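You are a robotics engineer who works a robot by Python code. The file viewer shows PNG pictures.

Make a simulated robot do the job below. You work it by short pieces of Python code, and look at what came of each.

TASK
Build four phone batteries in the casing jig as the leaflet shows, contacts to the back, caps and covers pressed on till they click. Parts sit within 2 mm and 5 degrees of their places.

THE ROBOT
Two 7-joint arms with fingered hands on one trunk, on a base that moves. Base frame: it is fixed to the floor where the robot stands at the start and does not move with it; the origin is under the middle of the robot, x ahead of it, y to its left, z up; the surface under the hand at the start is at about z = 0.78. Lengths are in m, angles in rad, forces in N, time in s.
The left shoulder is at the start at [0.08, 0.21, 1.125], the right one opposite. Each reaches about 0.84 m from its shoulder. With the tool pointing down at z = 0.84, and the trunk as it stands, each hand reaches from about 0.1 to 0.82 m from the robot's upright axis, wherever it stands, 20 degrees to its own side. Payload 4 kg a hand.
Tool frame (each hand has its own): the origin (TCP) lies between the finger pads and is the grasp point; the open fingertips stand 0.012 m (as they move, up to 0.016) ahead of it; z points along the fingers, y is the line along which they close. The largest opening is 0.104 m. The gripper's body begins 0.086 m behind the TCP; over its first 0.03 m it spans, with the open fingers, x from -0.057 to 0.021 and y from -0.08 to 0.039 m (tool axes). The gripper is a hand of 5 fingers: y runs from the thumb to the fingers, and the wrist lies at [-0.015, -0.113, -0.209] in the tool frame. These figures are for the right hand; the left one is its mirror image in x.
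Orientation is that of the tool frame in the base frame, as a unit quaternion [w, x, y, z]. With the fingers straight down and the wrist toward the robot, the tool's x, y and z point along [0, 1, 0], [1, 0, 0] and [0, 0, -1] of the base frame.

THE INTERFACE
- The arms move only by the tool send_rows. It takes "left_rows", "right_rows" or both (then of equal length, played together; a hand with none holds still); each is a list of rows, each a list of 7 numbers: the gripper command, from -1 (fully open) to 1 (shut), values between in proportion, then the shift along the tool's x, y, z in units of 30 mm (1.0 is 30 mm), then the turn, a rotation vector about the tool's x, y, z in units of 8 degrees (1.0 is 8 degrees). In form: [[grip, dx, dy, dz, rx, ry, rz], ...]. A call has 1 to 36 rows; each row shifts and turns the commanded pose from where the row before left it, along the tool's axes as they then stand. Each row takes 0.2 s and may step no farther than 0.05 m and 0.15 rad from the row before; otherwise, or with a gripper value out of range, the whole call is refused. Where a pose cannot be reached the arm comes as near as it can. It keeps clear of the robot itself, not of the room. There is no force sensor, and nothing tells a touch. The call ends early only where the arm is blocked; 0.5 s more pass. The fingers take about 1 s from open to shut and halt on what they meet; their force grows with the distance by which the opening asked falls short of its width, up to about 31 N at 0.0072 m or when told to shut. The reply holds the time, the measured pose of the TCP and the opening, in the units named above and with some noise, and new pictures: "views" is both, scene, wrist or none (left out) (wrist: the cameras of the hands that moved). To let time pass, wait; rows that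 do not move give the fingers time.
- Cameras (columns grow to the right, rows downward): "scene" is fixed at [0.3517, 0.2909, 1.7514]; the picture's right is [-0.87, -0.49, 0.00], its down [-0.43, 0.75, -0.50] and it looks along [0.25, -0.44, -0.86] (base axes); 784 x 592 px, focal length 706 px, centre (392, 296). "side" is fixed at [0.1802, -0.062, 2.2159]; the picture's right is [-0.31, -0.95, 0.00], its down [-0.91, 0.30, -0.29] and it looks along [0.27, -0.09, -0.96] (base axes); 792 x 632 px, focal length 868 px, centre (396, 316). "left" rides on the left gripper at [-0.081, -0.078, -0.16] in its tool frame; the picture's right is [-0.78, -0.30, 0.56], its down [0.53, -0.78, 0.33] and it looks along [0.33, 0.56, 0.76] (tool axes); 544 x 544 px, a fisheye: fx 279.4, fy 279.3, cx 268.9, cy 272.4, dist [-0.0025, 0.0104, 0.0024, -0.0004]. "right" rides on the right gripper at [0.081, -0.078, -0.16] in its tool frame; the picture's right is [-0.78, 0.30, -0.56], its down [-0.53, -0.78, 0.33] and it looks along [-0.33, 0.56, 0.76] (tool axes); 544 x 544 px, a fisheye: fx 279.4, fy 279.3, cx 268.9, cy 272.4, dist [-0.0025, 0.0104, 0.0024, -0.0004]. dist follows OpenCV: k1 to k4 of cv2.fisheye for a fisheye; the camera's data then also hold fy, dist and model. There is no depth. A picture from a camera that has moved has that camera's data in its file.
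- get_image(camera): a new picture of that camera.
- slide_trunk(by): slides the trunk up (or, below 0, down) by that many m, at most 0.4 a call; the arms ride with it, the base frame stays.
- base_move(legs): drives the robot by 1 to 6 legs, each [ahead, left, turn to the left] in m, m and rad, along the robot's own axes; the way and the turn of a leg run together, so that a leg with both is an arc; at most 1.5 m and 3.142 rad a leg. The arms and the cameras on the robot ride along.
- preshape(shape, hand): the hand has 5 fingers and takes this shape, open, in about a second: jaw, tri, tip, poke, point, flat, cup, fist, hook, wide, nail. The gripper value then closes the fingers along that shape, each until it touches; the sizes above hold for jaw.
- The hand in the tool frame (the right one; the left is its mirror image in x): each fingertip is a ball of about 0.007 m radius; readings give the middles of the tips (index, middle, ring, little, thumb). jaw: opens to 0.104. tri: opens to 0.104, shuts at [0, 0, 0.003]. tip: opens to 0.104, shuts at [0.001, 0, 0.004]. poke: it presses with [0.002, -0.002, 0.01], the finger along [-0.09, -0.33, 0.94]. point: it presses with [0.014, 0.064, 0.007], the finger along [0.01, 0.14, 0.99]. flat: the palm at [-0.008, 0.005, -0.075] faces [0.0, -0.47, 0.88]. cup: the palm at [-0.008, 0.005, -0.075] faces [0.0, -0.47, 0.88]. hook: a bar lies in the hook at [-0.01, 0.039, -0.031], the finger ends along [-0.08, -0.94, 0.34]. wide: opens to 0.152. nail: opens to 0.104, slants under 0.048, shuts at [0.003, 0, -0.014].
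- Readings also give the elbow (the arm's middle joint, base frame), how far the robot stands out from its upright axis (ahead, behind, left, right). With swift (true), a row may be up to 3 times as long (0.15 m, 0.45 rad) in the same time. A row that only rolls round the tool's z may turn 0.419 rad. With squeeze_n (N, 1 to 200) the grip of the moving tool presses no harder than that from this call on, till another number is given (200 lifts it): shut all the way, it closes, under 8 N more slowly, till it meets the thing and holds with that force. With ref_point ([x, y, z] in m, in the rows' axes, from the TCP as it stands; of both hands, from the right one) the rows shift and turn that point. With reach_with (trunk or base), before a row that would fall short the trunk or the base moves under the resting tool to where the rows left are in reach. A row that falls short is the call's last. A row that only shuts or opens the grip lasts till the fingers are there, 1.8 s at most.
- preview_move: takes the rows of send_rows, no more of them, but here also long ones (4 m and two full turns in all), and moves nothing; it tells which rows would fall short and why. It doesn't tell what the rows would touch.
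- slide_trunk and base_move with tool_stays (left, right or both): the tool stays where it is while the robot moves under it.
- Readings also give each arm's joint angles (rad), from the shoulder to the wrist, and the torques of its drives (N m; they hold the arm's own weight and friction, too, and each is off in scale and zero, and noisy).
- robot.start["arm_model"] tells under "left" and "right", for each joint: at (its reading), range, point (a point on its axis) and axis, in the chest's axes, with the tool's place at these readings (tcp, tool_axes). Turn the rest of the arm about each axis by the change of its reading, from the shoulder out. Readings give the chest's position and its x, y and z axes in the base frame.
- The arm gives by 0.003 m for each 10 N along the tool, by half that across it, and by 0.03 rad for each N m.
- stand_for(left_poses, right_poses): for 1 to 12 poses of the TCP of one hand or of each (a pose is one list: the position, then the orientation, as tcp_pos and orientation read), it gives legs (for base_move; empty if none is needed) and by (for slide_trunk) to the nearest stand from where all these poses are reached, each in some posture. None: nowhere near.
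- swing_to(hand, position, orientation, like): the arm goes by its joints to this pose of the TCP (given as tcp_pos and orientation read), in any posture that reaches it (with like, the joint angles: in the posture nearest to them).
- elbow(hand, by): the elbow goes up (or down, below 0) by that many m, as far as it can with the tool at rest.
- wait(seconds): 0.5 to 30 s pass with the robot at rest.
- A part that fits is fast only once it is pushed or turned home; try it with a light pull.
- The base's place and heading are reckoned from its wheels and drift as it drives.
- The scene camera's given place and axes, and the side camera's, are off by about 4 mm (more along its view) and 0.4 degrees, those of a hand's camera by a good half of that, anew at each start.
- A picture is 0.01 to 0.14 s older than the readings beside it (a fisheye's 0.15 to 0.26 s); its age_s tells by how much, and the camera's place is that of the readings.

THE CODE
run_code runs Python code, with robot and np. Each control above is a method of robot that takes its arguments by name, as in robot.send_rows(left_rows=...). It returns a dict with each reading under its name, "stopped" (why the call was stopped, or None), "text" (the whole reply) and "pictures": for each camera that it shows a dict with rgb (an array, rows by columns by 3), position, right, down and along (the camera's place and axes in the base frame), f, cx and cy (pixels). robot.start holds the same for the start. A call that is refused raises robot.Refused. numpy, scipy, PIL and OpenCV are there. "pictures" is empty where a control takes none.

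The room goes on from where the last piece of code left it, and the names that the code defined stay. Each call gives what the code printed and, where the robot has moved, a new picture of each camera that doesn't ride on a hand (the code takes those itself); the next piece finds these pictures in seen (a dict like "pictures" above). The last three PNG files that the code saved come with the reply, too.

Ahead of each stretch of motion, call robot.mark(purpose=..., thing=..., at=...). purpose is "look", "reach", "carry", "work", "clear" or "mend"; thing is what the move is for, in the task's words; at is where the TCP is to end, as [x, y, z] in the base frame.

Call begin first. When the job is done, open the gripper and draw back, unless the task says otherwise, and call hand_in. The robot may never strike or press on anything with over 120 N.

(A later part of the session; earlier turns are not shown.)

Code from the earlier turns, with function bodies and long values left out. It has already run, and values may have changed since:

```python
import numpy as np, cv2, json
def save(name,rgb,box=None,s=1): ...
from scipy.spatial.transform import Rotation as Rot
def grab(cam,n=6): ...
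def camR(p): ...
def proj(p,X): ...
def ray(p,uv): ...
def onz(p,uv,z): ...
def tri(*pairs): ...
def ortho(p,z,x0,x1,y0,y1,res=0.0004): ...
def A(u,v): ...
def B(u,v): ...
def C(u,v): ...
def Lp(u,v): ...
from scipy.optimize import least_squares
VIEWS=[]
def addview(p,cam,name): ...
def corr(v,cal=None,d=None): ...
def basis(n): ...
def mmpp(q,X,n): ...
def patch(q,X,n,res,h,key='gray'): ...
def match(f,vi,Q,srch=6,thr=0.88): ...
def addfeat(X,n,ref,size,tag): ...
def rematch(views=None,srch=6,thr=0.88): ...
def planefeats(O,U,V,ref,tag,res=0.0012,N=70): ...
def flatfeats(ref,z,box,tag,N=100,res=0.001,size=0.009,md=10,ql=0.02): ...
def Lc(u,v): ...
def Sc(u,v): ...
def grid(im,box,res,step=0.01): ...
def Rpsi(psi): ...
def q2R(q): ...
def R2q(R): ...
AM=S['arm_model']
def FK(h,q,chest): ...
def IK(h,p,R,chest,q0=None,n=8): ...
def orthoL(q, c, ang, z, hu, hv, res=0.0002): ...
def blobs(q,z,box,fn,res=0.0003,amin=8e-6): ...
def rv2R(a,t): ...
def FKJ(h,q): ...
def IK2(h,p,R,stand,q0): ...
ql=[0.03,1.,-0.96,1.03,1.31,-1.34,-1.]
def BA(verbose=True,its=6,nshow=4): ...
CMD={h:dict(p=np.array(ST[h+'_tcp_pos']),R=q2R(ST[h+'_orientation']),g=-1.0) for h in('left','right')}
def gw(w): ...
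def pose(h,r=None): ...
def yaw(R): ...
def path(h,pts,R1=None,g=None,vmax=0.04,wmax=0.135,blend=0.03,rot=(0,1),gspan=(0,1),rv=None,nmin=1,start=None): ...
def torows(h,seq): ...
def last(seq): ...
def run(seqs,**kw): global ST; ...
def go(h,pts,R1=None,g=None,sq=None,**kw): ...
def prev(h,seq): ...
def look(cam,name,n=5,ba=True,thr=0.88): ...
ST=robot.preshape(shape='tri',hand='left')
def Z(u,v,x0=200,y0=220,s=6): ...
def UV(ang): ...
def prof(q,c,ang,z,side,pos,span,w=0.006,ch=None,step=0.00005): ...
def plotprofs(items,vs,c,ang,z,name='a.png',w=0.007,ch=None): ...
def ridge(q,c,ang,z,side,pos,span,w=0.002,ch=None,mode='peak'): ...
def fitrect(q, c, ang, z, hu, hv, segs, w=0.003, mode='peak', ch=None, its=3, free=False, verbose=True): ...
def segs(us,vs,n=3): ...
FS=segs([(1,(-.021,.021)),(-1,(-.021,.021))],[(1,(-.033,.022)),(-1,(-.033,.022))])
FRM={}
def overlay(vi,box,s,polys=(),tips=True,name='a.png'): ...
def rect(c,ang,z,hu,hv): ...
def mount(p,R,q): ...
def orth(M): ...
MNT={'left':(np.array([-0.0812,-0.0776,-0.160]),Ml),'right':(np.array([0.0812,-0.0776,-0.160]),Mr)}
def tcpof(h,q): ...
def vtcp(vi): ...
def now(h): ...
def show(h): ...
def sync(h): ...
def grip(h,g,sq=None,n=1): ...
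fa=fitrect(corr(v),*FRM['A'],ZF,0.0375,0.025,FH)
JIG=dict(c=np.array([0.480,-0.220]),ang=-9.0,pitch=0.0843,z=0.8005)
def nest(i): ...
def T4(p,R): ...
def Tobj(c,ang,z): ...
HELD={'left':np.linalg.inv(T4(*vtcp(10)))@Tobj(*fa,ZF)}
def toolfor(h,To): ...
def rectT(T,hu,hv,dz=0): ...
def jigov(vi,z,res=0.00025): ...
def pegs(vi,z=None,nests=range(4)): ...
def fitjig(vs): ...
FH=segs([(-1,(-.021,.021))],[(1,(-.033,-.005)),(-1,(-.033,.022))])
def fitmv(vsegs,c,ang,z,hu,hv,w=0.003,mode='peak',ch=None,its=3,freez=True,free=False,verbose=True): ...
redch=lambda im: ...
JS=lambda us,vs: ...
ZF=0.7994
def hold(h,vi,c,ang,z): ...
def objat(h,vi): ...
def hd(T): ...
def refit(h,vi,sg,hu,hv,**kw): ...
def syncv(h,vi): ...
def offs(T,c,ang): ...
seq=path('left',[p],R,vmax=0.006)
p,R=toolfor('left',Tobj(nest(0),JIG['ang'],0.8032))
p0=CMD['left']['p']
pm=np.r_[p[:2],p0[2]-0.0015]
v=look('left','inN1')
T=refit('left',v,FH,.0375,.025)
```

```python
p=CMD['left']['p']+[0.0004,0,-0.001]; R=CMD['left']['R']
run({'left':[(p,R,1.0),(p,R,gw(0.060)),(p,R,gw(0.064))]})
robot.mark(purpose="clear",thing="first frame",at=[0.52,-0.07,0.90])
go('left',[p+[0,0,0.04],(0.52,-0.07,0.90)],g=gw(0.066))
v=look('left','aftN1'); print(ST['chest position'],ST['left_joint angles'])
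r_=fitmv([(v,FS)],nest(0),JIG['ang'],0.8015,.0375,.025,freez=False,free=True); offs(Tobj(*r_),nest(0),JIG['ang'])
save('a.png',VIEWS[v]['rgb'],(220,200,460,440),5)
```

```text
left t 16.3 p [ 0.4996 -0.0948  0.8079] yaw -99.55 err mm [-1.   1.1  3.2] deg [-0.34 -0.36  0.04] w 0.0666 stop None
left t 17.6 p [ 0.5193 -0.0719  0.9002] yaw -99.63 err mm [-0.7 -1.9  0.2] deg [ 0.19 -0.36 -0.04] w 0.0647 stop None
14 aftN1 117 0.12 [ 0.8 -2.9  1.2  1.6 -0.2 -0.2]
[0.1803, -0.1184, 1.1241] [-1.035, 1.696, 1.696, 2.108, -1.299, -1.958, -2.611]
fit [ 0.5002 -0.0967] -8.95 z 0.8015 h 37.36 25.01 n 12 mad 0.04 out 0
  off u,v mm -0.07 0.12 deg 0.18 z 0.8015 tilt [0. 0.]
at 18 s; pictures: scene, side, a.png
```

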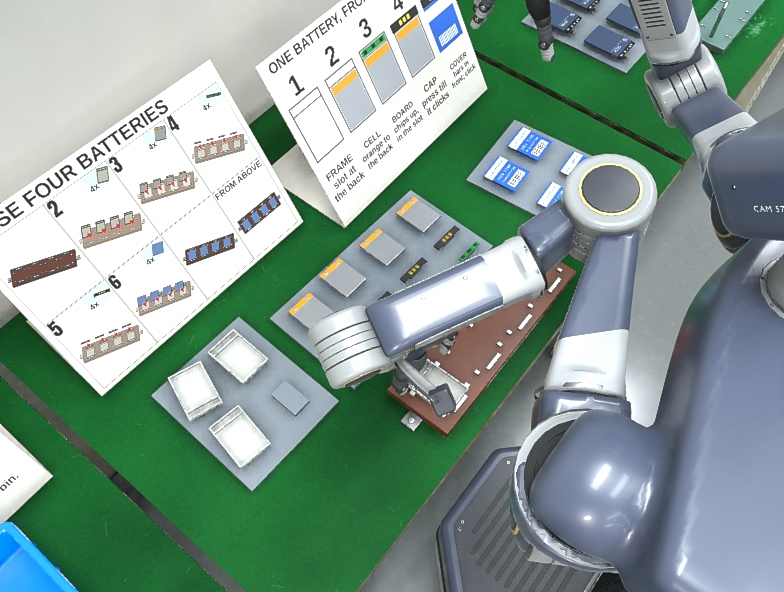

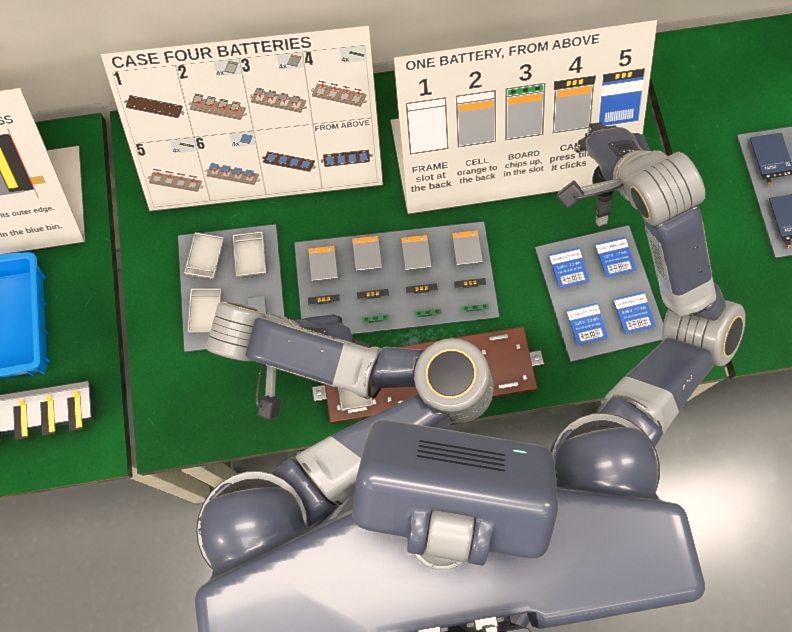

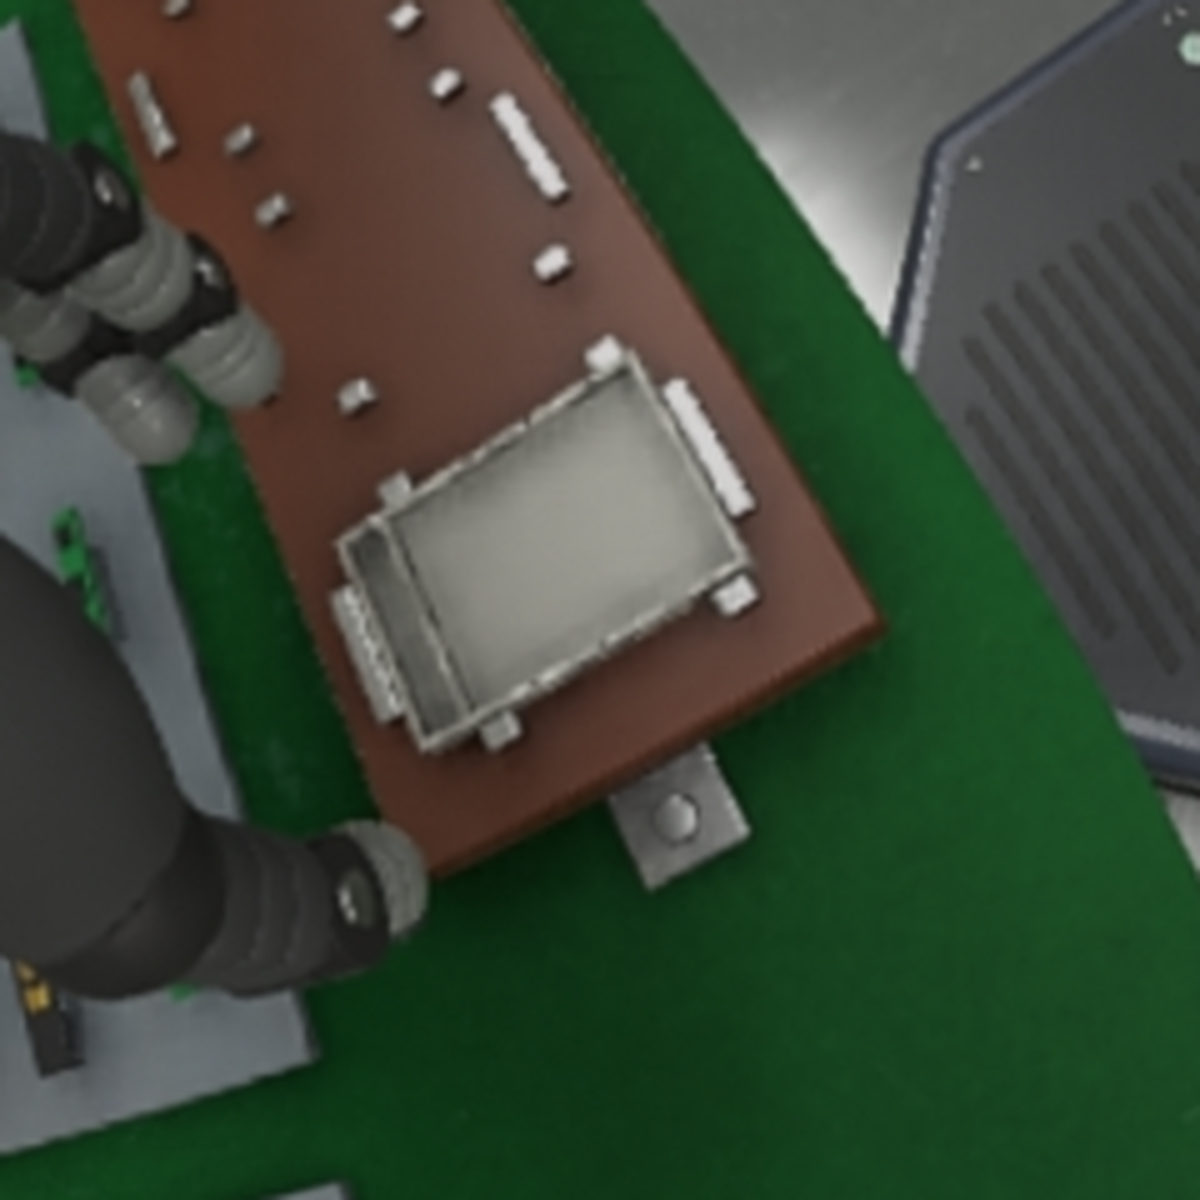

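```python
STAND=(0.1775,-0.1171,-0.157,1.125)
def FKw(h,q):
    x,R,J,pt=FKJ(h,q); Rb=rv2R([0,0,1],STAND[2]); o=Rb@[0.0037,-0.0017,STAND[3]]+[STAND[0],STAND[1],0]
    return Rb@x+o,Rb@R,pt@Rb.T+o
c,a=FRM['B']; pB=np.r_[c,0.875]
q1,e,m,el=IK2('left',pB,Rpsi(a-90),STAND,ql); print(q1.round(2),e,m,el)
q0=np.array(ST['left_joint angles'])
for t in np.linspace(0,1,11):
    x,R,pt=FKw('left',q0+(q1-q0)*t); print(round(t,1),x.round(3),R[:,2].round(2),round(yaw(R)),'cam',(x+R@MNT['left'][0]).round(2),'el',pt[3].round(2),'wr',pt[5].round(2))
c,a=FRM['D']
for z in (0.80,0.86):
  print(IK2('left',np.r_[c,z],Rpsi(a-90),STAND,[.5,1.3,-1.6,1.3,.8,-1.7,2.0]))
```

```text
[ 0.95  1.24 -1.18  1.12  1.75 -1.78 -1.54] 1.7731503302339471e-16 0.2274123567877553 [0.47486407 0.2901145  1.02052049]
0.0 [ 0.516 -0.07   0.904] [ 0.01  0.   -1.  ] -100 cam [0.45 0.02 1.06] el [ 0.38 -0.21  1.17] wr [0.55 0.04 1.11]
0.1 [ 0.657 -0.021  0.979] [ 0.43  0.05 -0.9 ] -86 cam [0.51 0.04 1.09] el [ 0.44 -0.18  1.15] wr [0.57 0.08 1.18]
0.2 [0.744 0.035 1.091] [ 0.73  0.17 -0.66] -78 cam [0.56 0.07 1.14] el [ 0.49 -0.15  1.13] wr [0.58 0.11 1.24]
0.3 [0.782 0.062 1.202] [ 0.89  0.24 -0.38] -76 cam [0.59 0.1  1.19] el [ 0.53 -0.1   1.11] wr [0.57 0.12 1.3 ]
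0.4 [0.796 0.051 1.277] [ 0.96  0.22 -0.16] -79 cam [0.61 0.1  1.24] el [ 0.56 -0.05  1.09] wr [0.58 0.11 1.35]
0.5 [0.806 0.017 1.294] [ 0.99  0.14 -0.09] -84 cam [0.63 0.09 1.26] el [0.58 0.01 1.08] wr [0.59 0.09 1.37]
0.6 [ 0.82  -0.012  1.25 ] [ 0.98  0.05 -0.19] -93 cam [0.65 0.09 1.25] el [0.58 0.08 1.06] wr [0.62 0.07 1.36]
0.7 [ 0.828 -0.014  1.162] [ 0.9   0.02 -0.43] -106 cam [0.67 0.09 1.21] el [0.57 0.14 1.05] wr [0.67 0.06 1.32]
0.8 [0.814 0.014 1.055] [ 0.71  0.05 -0.7 ] -116 cam [0.68 0.12 1.16] el [0.55 0.2  1.04] wr [0.72 0.09 1.26]
0.9 [0.771 0.06  0.954] [ 0.39  0.07 -0.92] -117 cam [0.68 0.16 1.1 ] el [0.52 0.25 1.03] wr [0.75 0.14 1.18]
1.0 [0.707 0.106 0.875] [ 0. -0. -1.] -109 cam [0.65 0.21 1.04] el [0.47 0.29 1.02] wr [0.76 0.21 1.08]
(array([ 0.35763155,  0.81799154, -0.71883972,  1.21174212, -0.14219577, -1.79440713,  1.39945308]), np.float64(3.097824801820812e-16), np.float64(0.21272286656963657), array([0.49228632, 0.1315637 , 0.90950035]))
(array([ 0.54795098,  1.15294228, -1.18883735,  1.26994717,  0.38786127, -1.88651648,  1.64011407]), np.float64(1.2635280541204491e-16), np.float64(0.12061351759570993), array([0.53384933, 0.19768881, 0.99705836]))
at 18 s; pictures: none, as the robot has not moved
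```

```python
def IKq3(h,p,R,q0,q3):
    rg=np.array(AM[h]['range'])
    def f(q):
        x,Rt,_=FKw(h,q); return np.r_[(x-p)*100,Rot.from_matrix(Rt@R.T).as_rotvec()*20,(q[2]-q3)*2]
    r=least_squares(f,np.clip(q0,rg[:,0]+.01,rg[:,1]-.01),bounds=(rg[:,0],rg[:,1])); return r.x,r.cost
c,a=FRM['D']; pD=np.r_[c,0.875]
for q3 in (0.3,0,-0.4):
    q1,cost=IKq3('left',pD,Rpsi(a-90),[0,0.9,0,1.25,-0.8,-1.7,1.2],q3); print(q1.round(2),round(cost,4))
    for t in np.linspace(0,1,7):
        x,R,pt=FKw('left',q0+(q1-q0)*t); print('  ',round(t,1),x.round(3),R[:,2].round(2),round(yaw(R)),'cam',(x+R@MNT['left'][0]).round(2),'el',pt[3].round(2))
sync('left')
seq=path('left',[(0.70,0.02,0.89),np.r_[c,0.86]],Rpsi(a-90),rv=[0,0,np.radians(a-90-yaw(CMD['left']['R']))])
print(len(seq)); prev('left',seq)
```

```text
[-0.22  0.86  0.3   1.28 -0.85 -1.75  0.91] 0.0
   0.0 [ 0.516 -0.07   0.904] [ 0.01  0.   -1.  ] -100 cam [0.45 0.02 1.06] el [ 0.38 -0.21  1.17]
   0.2 [ 0.589 -0.017  0.923] [-0.11  0.18 -0.98] -70 cam [ 0.5 -0.   1.1] el [ 0.42 -0.19  1.12]
   0.3 [0.647 0.022 0.948] [-0.22  0.21 -0.95] -39 cam [ 0.57 -0.03  1.12] el [ 0.45 -0.17  1.07]
   0.5 [0.697 0.046 0.965] [-0.27  0.15 -0.95] -9 cam [ 0.65 -0.05  1.13] el [ 0.48 -0.14  1.03]
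   0.7 [0.742 0.058 0.962] [-0.23  0.07 -0.97] 17 cam [ 0.73 -0.05  1.12] el [ 0.49 -0.09  0.99]
   0.8 [0.78  0.067 0.933] [-0.13  0.01 -0.99] 40 cam [ 0.79 -0.05  1.09] el [ 0.5  -0.05  0.95]
   1.0 [0.804 0.081 0.875] [-0.  0. -1.] 62 cam [ 0.84 -0.03  1.04] el [ 0.49 -0.01  0.92]
[-0.04  0.84  0.    1.28 -0.64 -1.84  1.01] 0.0
   0.0 [ 0.516 -0.07   0.904] [ 0.01  0.   -1.  ] -100 cam [0.45 0.02 1.06] el [ 0.38 -0.21  1.17]
   0.2 [ 0.603 -0.011  0.936] [-0.06  0.17 -0.98] -67 cam [0.51 0.   1.11] el [ 0.43 -0.19  1.12]
   0.3 [0.666 0.033 0.975] [-0.14  0.2  -0.97] -36 cam [ 0.58 -0.02  1.14] el [ 0.47 -0.16  1.07]
   0.5 [0.716 0.055 1.   ] [-0.16  0.15 -0.97] -8 cam [ 0.65 -0.04  1.16] el [ 0.5  -0.11  1.02]
   0.7 [0.759 0.062 0.996] [-0.14  0.08 -0.99] 17 cam [ 0.73 -0.05  1.15] el [ 0.51 -0.06  0.98]
   0.8 [0.791 0.067 0.954] [-0.08  0.03 -1.  ] 39 cam [ 0.8  -0.05  1.11] el [ 0.51 -0.01  0.94]
   1.0 [0.804 0.081 0.875] [-0.  0. -1.] 62 cam [ 0.84 -0.03  1.04] el [0.5  0.04 0.91]
[ 0.2   0.88 -0.4   1.28 -0.34 -1.93  1.18] 0.0
   0.0 [ 0.516 -0.07   0.904] [ 0.01  0.   -1.  ] -100 cam [0.45 0.02 1.06] el [ 0.38 -0.21  1.17]
   0.2 [ 0.622 -0.002  0.956] [ 0.01  0.15 -0.99] -64 cam [0.51 0.01 1.12] el [ 0.44 -0.18  1.12]
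   0.3 [0.69  0.045 1.018] [-0.    0.19 -0.98] -32 cam [ 0.58 -0.01  1.17] el [ 0.49 -0.14  1.07]
   0.5 [0.739 0.061 1.057] [ 0.    0.16 -0.99] -7 cam [ 0.65 -0.03  1.2 ] el [ 0.52 -0.09  1.03]
   0.7 [0.778 0.058 1.048] [ 0.    0.11 -0.99] 15 cam [ 0.72 -0.06  1.2 ] el [ 0.54 -0.02  0.99]
   0.8 [0.805 0.059 0.983] [-0.    0.04 -1.  ] 38 cam [ 0.79 -0.06  1.14] el [0.53 0.04 0.95]
   1.0 [0.804 0.081 0.875] [-0.  0. -1.] 62 cam [ 0.84 -0.03  1.04] el [0.51 0.09 0.92]
23
every row is in reach
left fingertips at the last pose, as now bent (base frame): [[0.829, 0.113, 0.855], [0.814, 0.122, 0.855], [0.778, 0.089, 0.914], [0.767, 0.094, 0.921], [0.783, 0.047, 0.857]]
at 18 s; pictures: scene, side
```

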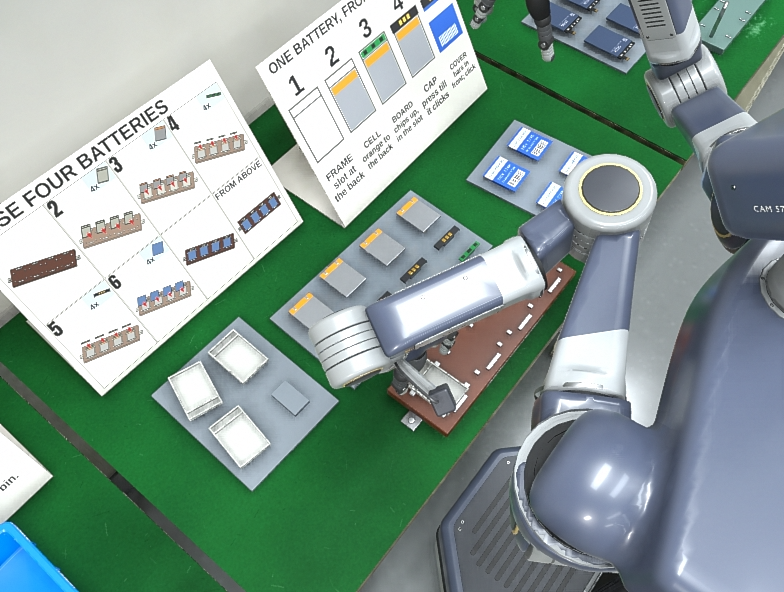

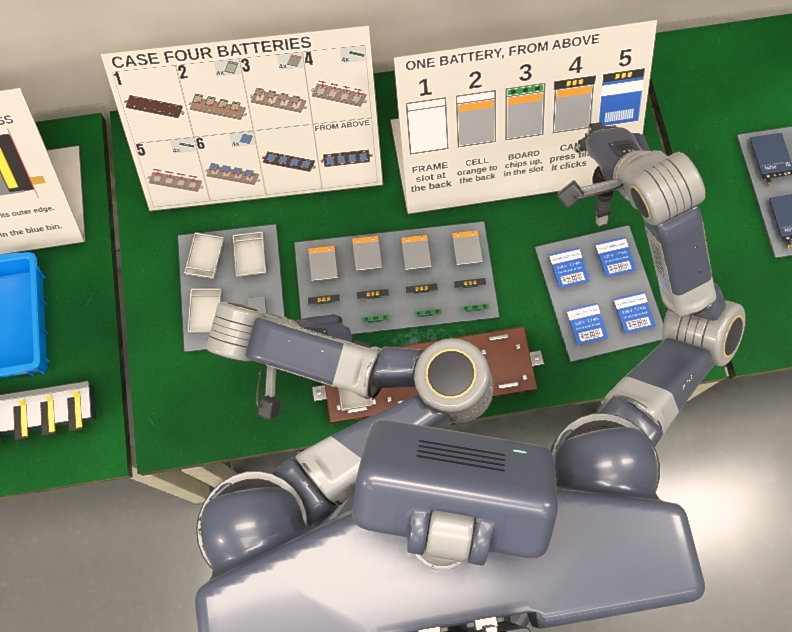

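```python
q1,cost=IKq3('left',pD,Rpsi(a-90),[0,0.9,0,1.25,-0.8,-1.7,1.2],-0.2)
robot.mark(purpose="reach",thing="second frame (the reversed one)",at=[float(c[0]),float(c[1]),0.802])
ST=robot.swing_to(hand='left',position=list(map(float,pD)),orientation=R2q(Rpsi(a-90)),like=list(map(float,q1)))
CMD['left'].update(p=pD.copy(),R=Rpsi(a-90)); show('left'); print(ST['left_joint angles'],ST['left_elbow'],ST['chest position'])
v=look('left','preD'); BA(2,nshow=1); print(vtcp(v)[0])
r_=fitmv([(v,FS),(8,FS),(4,FS)],*FRM['D'],ZF,.0375,.025)
fitmv([(v,FS)],*r_,.0375,.025,freez=False)
save('a.png',VIEWS[v]['rgb'],s=2)
```

```text
left t 22.3 p [0.8044 0.08   0.8742] yaw 61.73 err mm [ 0.4 -0.8 -0.8] deg [0.29 0.12 0.05] w 0.0647 stop None
[0.056, 0.848, -0.162, 1.285, -0.529, -1.888, 1.068] [0.4971, 0.0601, 0.9099] [0.1809, -0.1188, 1.1229]
15 preD 15 0.07 [-1.3 -0.5 -1.1 -0.6  0.2 -0.4]
scene [ 8.3  0.4  2.3 -2.8  2.2 -0.5] +- [0.8 1.  1.1 0.9 1.  1.4]
side [ 4.7  1.5  3.6  2.6 -2.7 -1. ] +- [1.  0.9 1.2 1.3 1.4 1.9]
left [-0.5  1.8  0.3  2.4  1.4  0.9] +- [1.  0.9 1.1 0.8 0.5 1. ]
right [-1.9 -0.7 -0.6  4.3  0.9 -0.2] +- [1.6 1.5 1.6 1.  0.9 1.1]
15 preD 15 0.07 [-1.3 -0.5 -1.1 -0.6  0.2 -0.4]
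[0.80372706 0.07995502 0.87479897]
fit [0.8048 0.0807] 151.6 z 0.7988 h 37.5 25.0 n 36 mad 0.05 out 0
fit [0.8049 0.0808] 151.63 z 0.7988 h 37.5 25.0 n 12 mad 0.04 out 0
at 22 s; pictures: scene, side, a.png
```

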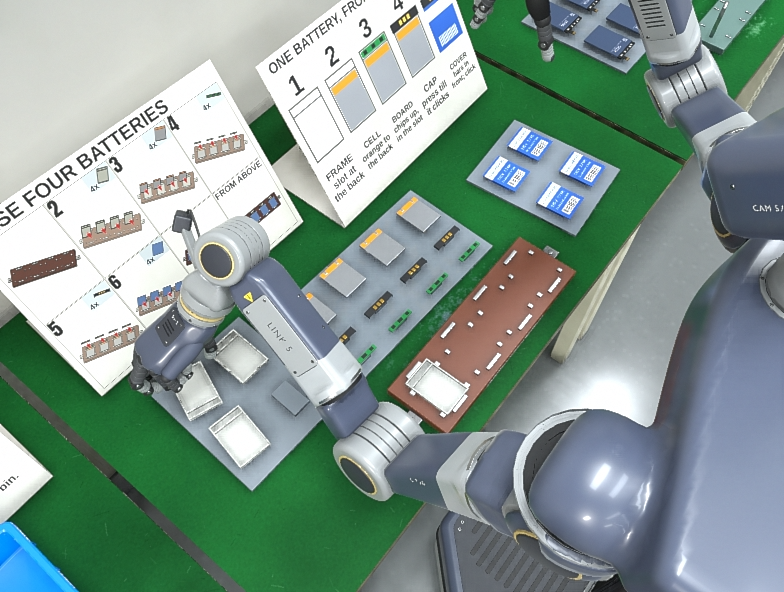

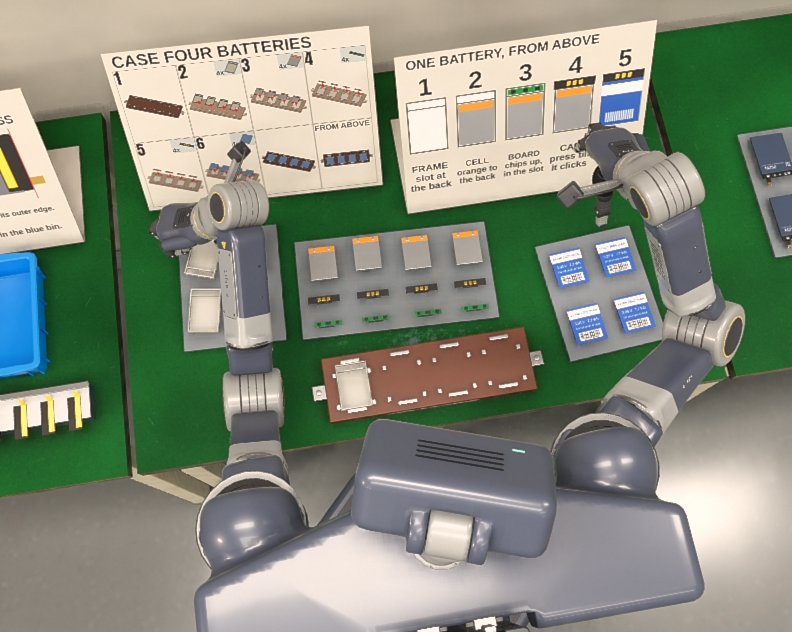

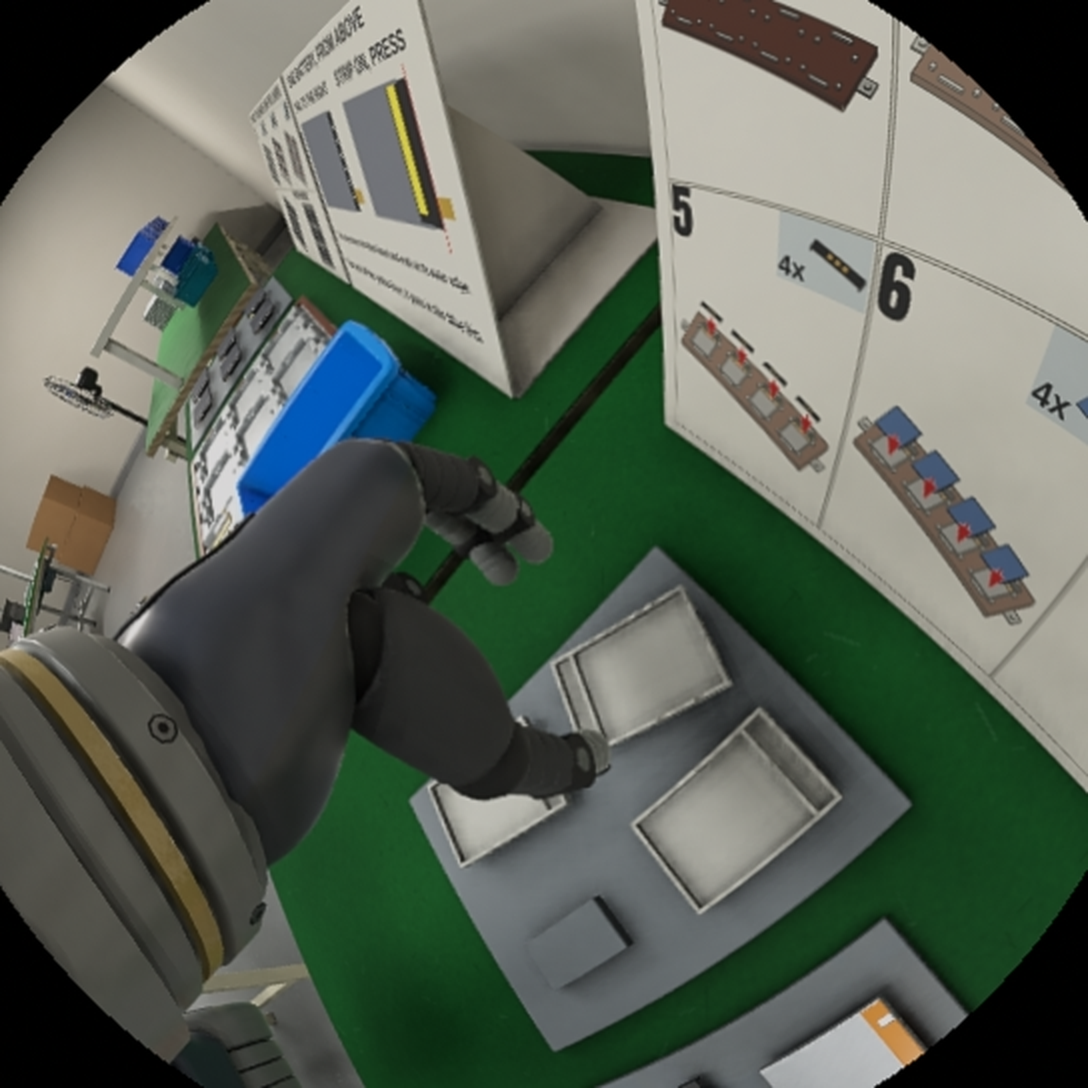

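```python
ZF=0.7988
def pickframe(k,v):
    c,a=FRM[k]; syncv('left',v); R=Rpsi(a-90); p=np.r_[c,ZF+0.002]
    seq=path('left',[np.r_[c,0.83],p],R,gw(0.064),vmax=0.025,rot=(0,.5)); seq+=[(p,R,gw(0.060)),(p,R,1.0)]
    run({'left':seq},squeeze_n=7)
    v=look('left','grip'+k); print(vtcp(v)[0],ST['left_joint angles'])
    hold('left',v,*fitmv([(v,FH)],c,a,ZF,.0375,.025,freez=False)); print(HELD['left'][:3].round(4))
    return v
FRM['D']=r_[:2]
for k in 'BC': FRM[k]=fitmv([(i,FS) for i in ((8,4) if k=='B' else (15,4))],*FRM[k],ZF,.0375,.025,freez=False)[:2]
v=pickframe('D',15)
fitjig([0,1,2,3,4,5,6,7,8,11,14])
def carryframe(n,rv=None,lift=0.045):
    syncv('left',len(VIEWS)-1); p0=CMD['left']['p']; p,R=toolfor('left',Tobj(nest(n),JIG['ang'],0.8095))
    seq=path('left',[p0+[0,0,lift],p+[0,0,lift-0.012],p],R,rot=(.08,.9),blend=0.025,rv=rv and [0,0,np.radians((yaw(R)-yaw(CMD['left']['R']))%360-360)]); 
    return seq+[seq[-1]]*2
seq=carryframe(3,rv=True,lift=0.06); print(len(seq)); prev('left',seq[:36])
overlay(v,(220,200,410,410),6,[rectT(objat('left',v),.0383,.0258)],tips=False)
```

```text
fit [0.7074 0.1057] -18.59 z 0.7988 h 37.5 25.0 n 23 mad 0.15 out 0
fit [0.7828 0.0049] -11.35 z 0.7988 h 37.5 25.0 n 24 mad 0.1 out 0
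left t 25.2 p [0.8036 0.0801 0.8008] yaw 61.28 err mm [-1.3 -0.6  0. ] deg [-0.07 -0.06 -0.32] w 0.0478 stop None
16 gripD 10 0.03 [-0.2  0.7  0.3  0.5 -0.1 -0.1]
[0.803964   0.07965961 0.80054698] [0.052, 0.719, -0.154, 1.223, -0.522, -1.719, 1.164]
fit [0.8048 0.0809] 151.41 z 0.7988 h 37.5 25.0 n 9 mad 0.06 out 1
[[ 1.     -0.0025 -0.0019 -0.0002]
 [-0.0025 -1.     -0.0012  0.0015]
 [-0.0019  0.0012 -1.      0.0017]]
{'c': array([ 0.48031602, -0.22259729]), 'ang': np.float64(-9.127984789978235), 'pitch': np.float64(0.08502826669120372), 'z': np.float64(0.799656071496908)} dims [-0.05 -0.08 -0.    0.02]
0 13 [ 0.11 -0.  ] [0.12 0.2 ]
1 22 [0.03 0.03] [0.11 0.1 ]
2 9 [-0.04  0.02] [0.06 0.14]
3 24 [ 0.   -0.09] [0.12 0.18]
4 13 [0.05 0.07] [0.19 0.21]
5 18 [0.   0.05] [0.17 0.3 ]
6 11 [-0.13 -0.06] [0.11 0.28]
7 7 [-0.1   0.05] [0.09 0.09]
8 5 [0.11 0.34] [0.07 0.32]
11 3 [-0.14  0.16] [0.11 0.1 ]
14 10 [ 0.03 -0.05] [0.14 0.4 ]
30
every row is in reach
left fingertips at the last pose, as now bent (base frame): [[0.45, -0.376, 0.808], [0.466, -0.378, 0.808], [0.489, -0.343, 0.872], [0.5, -0.344, 0.878], [0.468, -0.315, 0.809]]
at 25 s; pictures: scene, side, a.png
```

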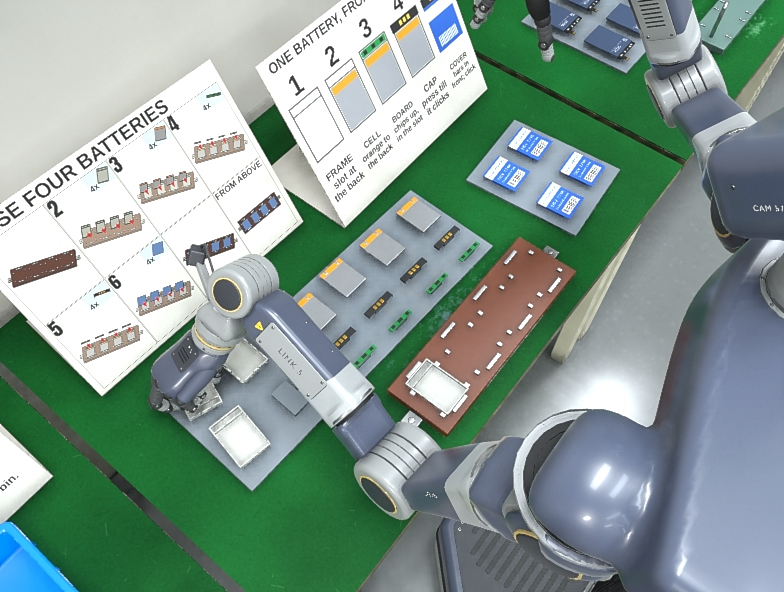

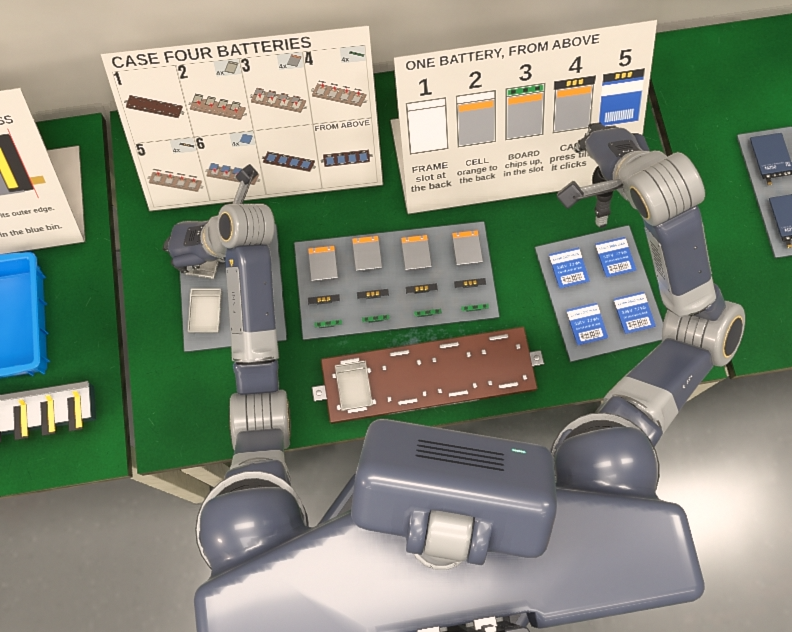

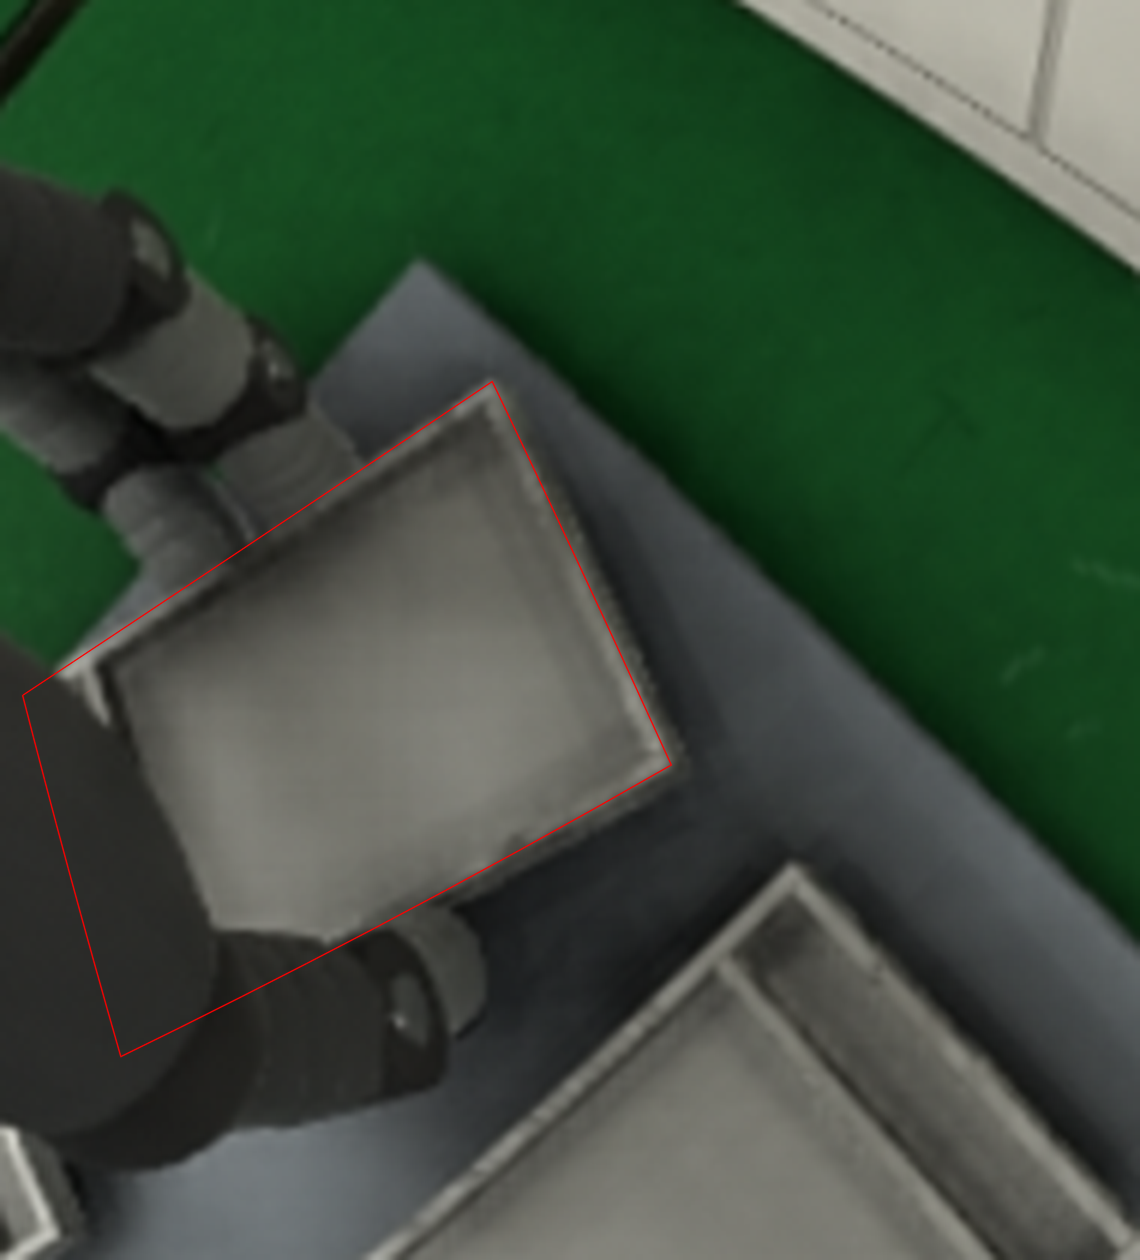

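```python
robot.mark(purpose="carry",thing="second frame to nest 4, slot to the back",at=[float(nest(3)[0]),float(nest(3)[1]),0.808])
run({'left':seq}); print(ST['left_joint angles'],ST['left_elbow'],ST['chest position'])
v=look('left','hovN4'); fitjig([0,1,2,3,4,5,6,7,8,11,14,v]); T=refit('left',v,FH,.0375,.025); offs(T,nest(3),JIG['ang']); print(vtcp(v)[0],CMD['left']['p'])
overlay(v,(220,200,410,410),6,[rectT(T,.0383,.0258)],tips=False)
```

```text
left t 31.3 p [ 0.464  -0.347   0.8125] yaw -99.16 err mm [3.4 0.1 1.2] deg [-0.22  0.1   0.11] w 0.0471 stop None
[-0.379, 0.574, -0.63, 1.609, 0.648, -1.468, -0.408] [0.4244, 0.0122, 0.8647] [0.1801, -0.1185, 1.1244]
17 hovN4 41 0.22 [ 0.3 -2.5 -0.   0.1 -0.2  0.7]
{'c': array([ 0.48043694, -0.22215854]), 'ang': np.float64(-9.148860347415601), 'pitch': np.float64(0.08492545030377234), 'z': np.float64(0.8001792595265556)} dims [-0.1  -0.09  0.03 -0.02]
0 13 [0.1 0. ] [0.13 0.2 ]
1 22 [0.01 0.02] [0.11 0.1 ]
2 9 [-0.03  0.03] [0.06 0.13]
3 24 [-0.   -0.12] [0.12 0.18]
4 13 [0.04 0.06] [0.19 0.21]
5 18 [-0.01  0.05] [0.17 0.3 ]
6 11 [-0.11 -0.09] [0.12 0.28]
7 7 [-0.11  0.05] [0.09 0.09]
8 5 [0.12 0.39] [0.08 0.32]
11 3 [-0.16  0.2 ] [0.11 0.1 ]
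14 10 [ 0.02 -0.04] [0.14 0.39]
17 9 [0.13 0.01] [0.25 0.11]
fit [ 0.4642 -0.3486] -9.17 z 0.8105 h 37.5 25.0 n 9 mad 0.1 out 0
  shift in hand mm [0.37 0.65] deg -0.19
  off u,v mm 4.1 -0.03 deg -0.02 z 0.8105 tilt [0.01 0.33]
[ 0.46428376 -0.34781262  0.81223042] [ 0.46051453 -0.34709542  0.81124698]
at 31 s; pictures: scene, side, a.png
```

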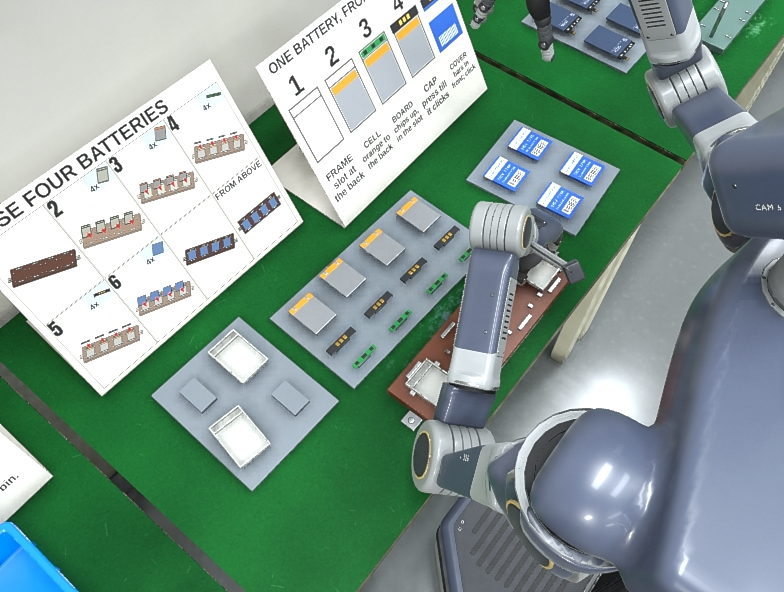

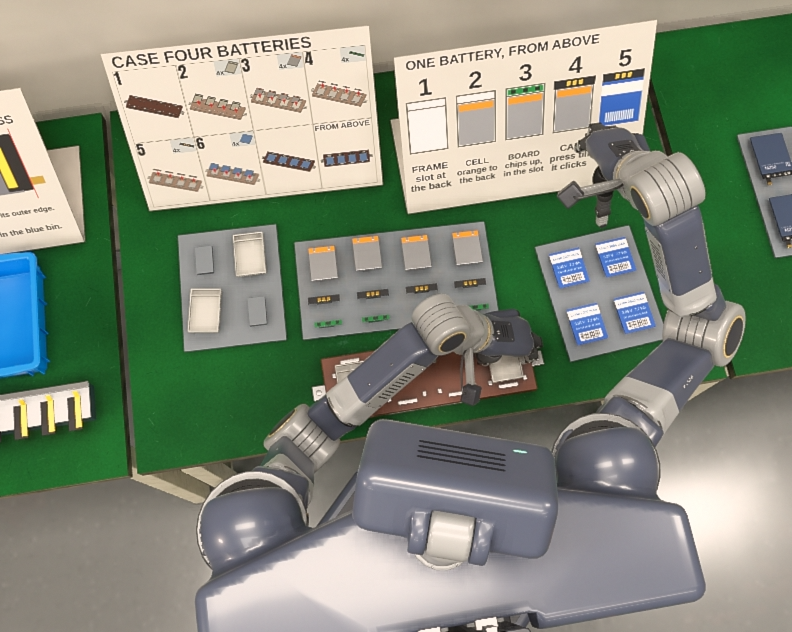

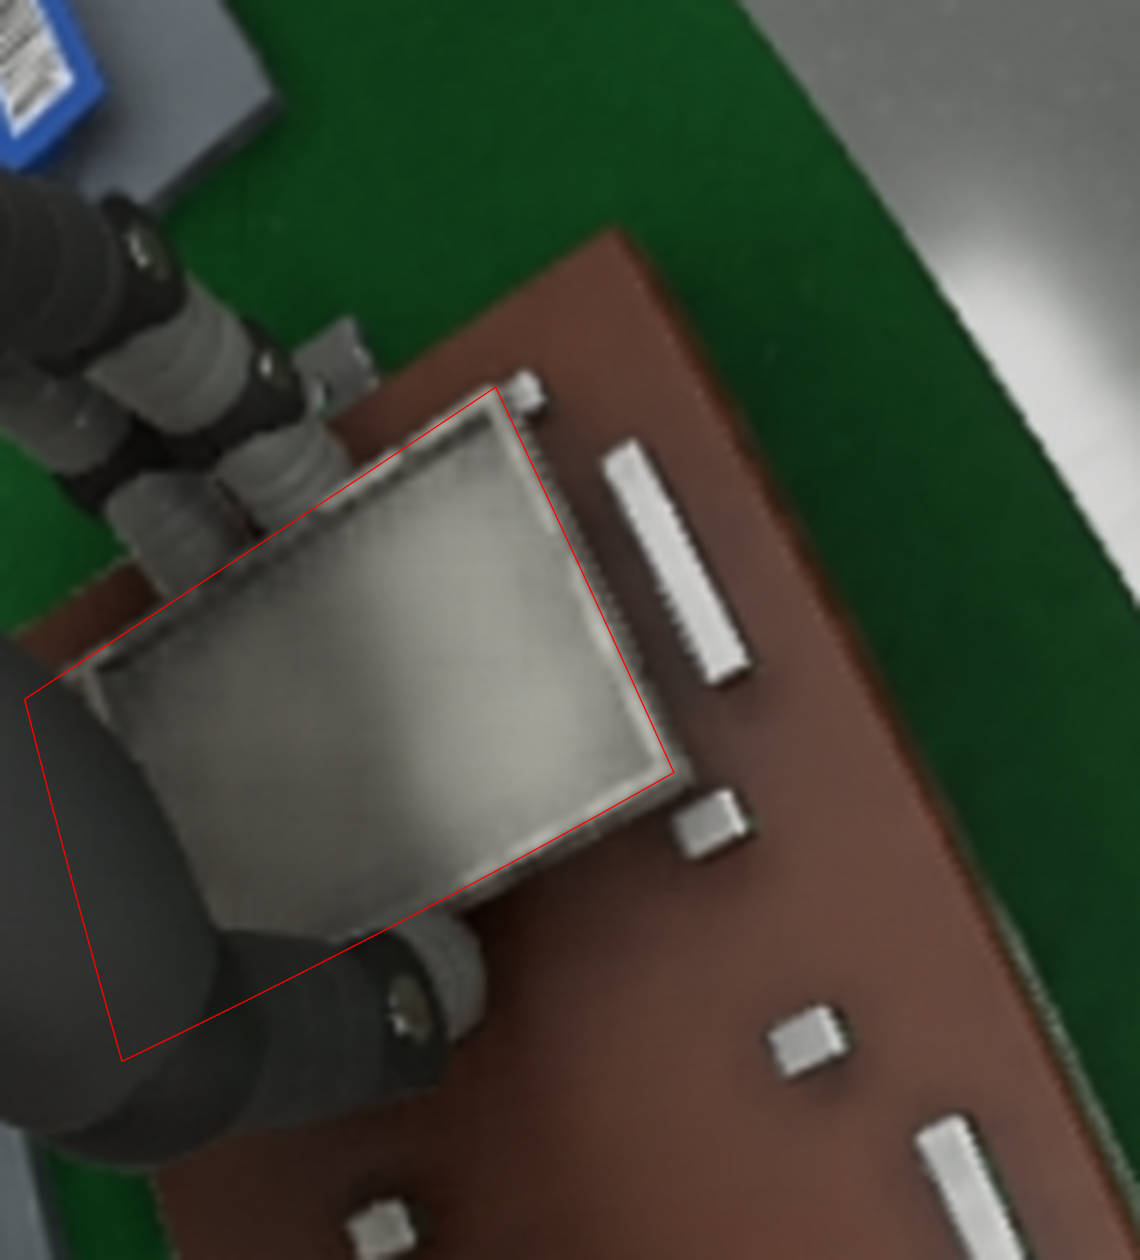

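```python
a_=151.68; cD=FRM['D']
Tt=T4(pD,Rpsi(61.68))@np.linalg.inv(T4(*vtcp(15)))@T4(np.r_[cD[0],ZF+0.002],Rpsi(cD[1]-90))
print('at grip: true cmd',Tt[:3,3].round(4),yaw(Tt[:3,:3]),'meas',vtcp(16)[0].round(4),yaw(vtcp(16)[1]))
Tt=Tt@np.linalg.inv(T4(*vtcp(16)))@T4(CMD['left']['p'],CMD['left']['R'])
print('now: true cmd',Tt[:3,3].round(4),yaw(Tt[:3,:3]),'meas',vtcp(17)[0].round(4),yaw(vtcp(17)[1]),np.degrees(Rot.from_matrix(vtcp(17)[1]@Tt[:3,:3].T).as_rotvec()).round(2))
CMD['left']['p'],CMD['left']['R']=Tt[:3,3],Tt[:3,:3]
def comp(h,vi,p,R):
    pm,Rm=vtcp(vi); return p-(pm-CMD[h]['p']), R@Rm.T@CMD[h]['R']
def lowerframe(n,v,ztcp=0.8078):
    p,R=toolfor('left',Tobj(nest(n),JIG['ang'],0.805)); p[2]=ztcp; p,R=comp('left',v,p,R)
    p0=CMD['left']['p']; pm=np.r_[p[:2],p0[2]-0.0005]; g=CMD['left']['g']
    run({'left':[(pm,R,g),((pm+p)/2,R,g),(p,R,g),(p,R,g)]})
    v=look('left','inN%d'%(n+1)); T=refit('left',v,FH,.0375,.025); offs(T,nest(n),JIG['ang']); print(vtcp(v)[0])
    overlay(v,(220,200,410,410),6,[rectT(T,.0383,.0258)],tips=False); return v
v=lowerframe(3,17)
```

```text
at grip: true cmd [0.8056 0.081  0.8009] 61.44308320310446 meas [0.804  0.0796 0.8006] 61.26262388112416
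now: true cmd [ 0.4634 -0.3468  0.8124] -99.09239491458068 meas [ 0.4643 -0.3478  0.8122] -99.1231371760318 [-0.15  0.09 -0.03]
left t 32.2 p [ 0.4602 -0.3465  0.8081] yaw -99.06 err mm [ 0.8 -0.3  0.1] deg [0.1  0.14 0.01] w 0.0471 stop None
18 inN4 43 0.17 [-0.4 -1.9  1.3 -0.7 -0.3 -0.7]
fit [ 0.4606 -0.3474] -8.93 z 0.8075 h 37.5 25.0 n 9 mad 0.11 out 0
  shift in hand mm [0.03 0.  ] deg 0.19
  off u,v mm 0.36 0.56 deg 0.22 z 0.8075 tilt [-0.07 -0.21]
[ 0.46065056 -0.3466587   0.80928883]
at 32 s; pictures: scene, side, a.png
```

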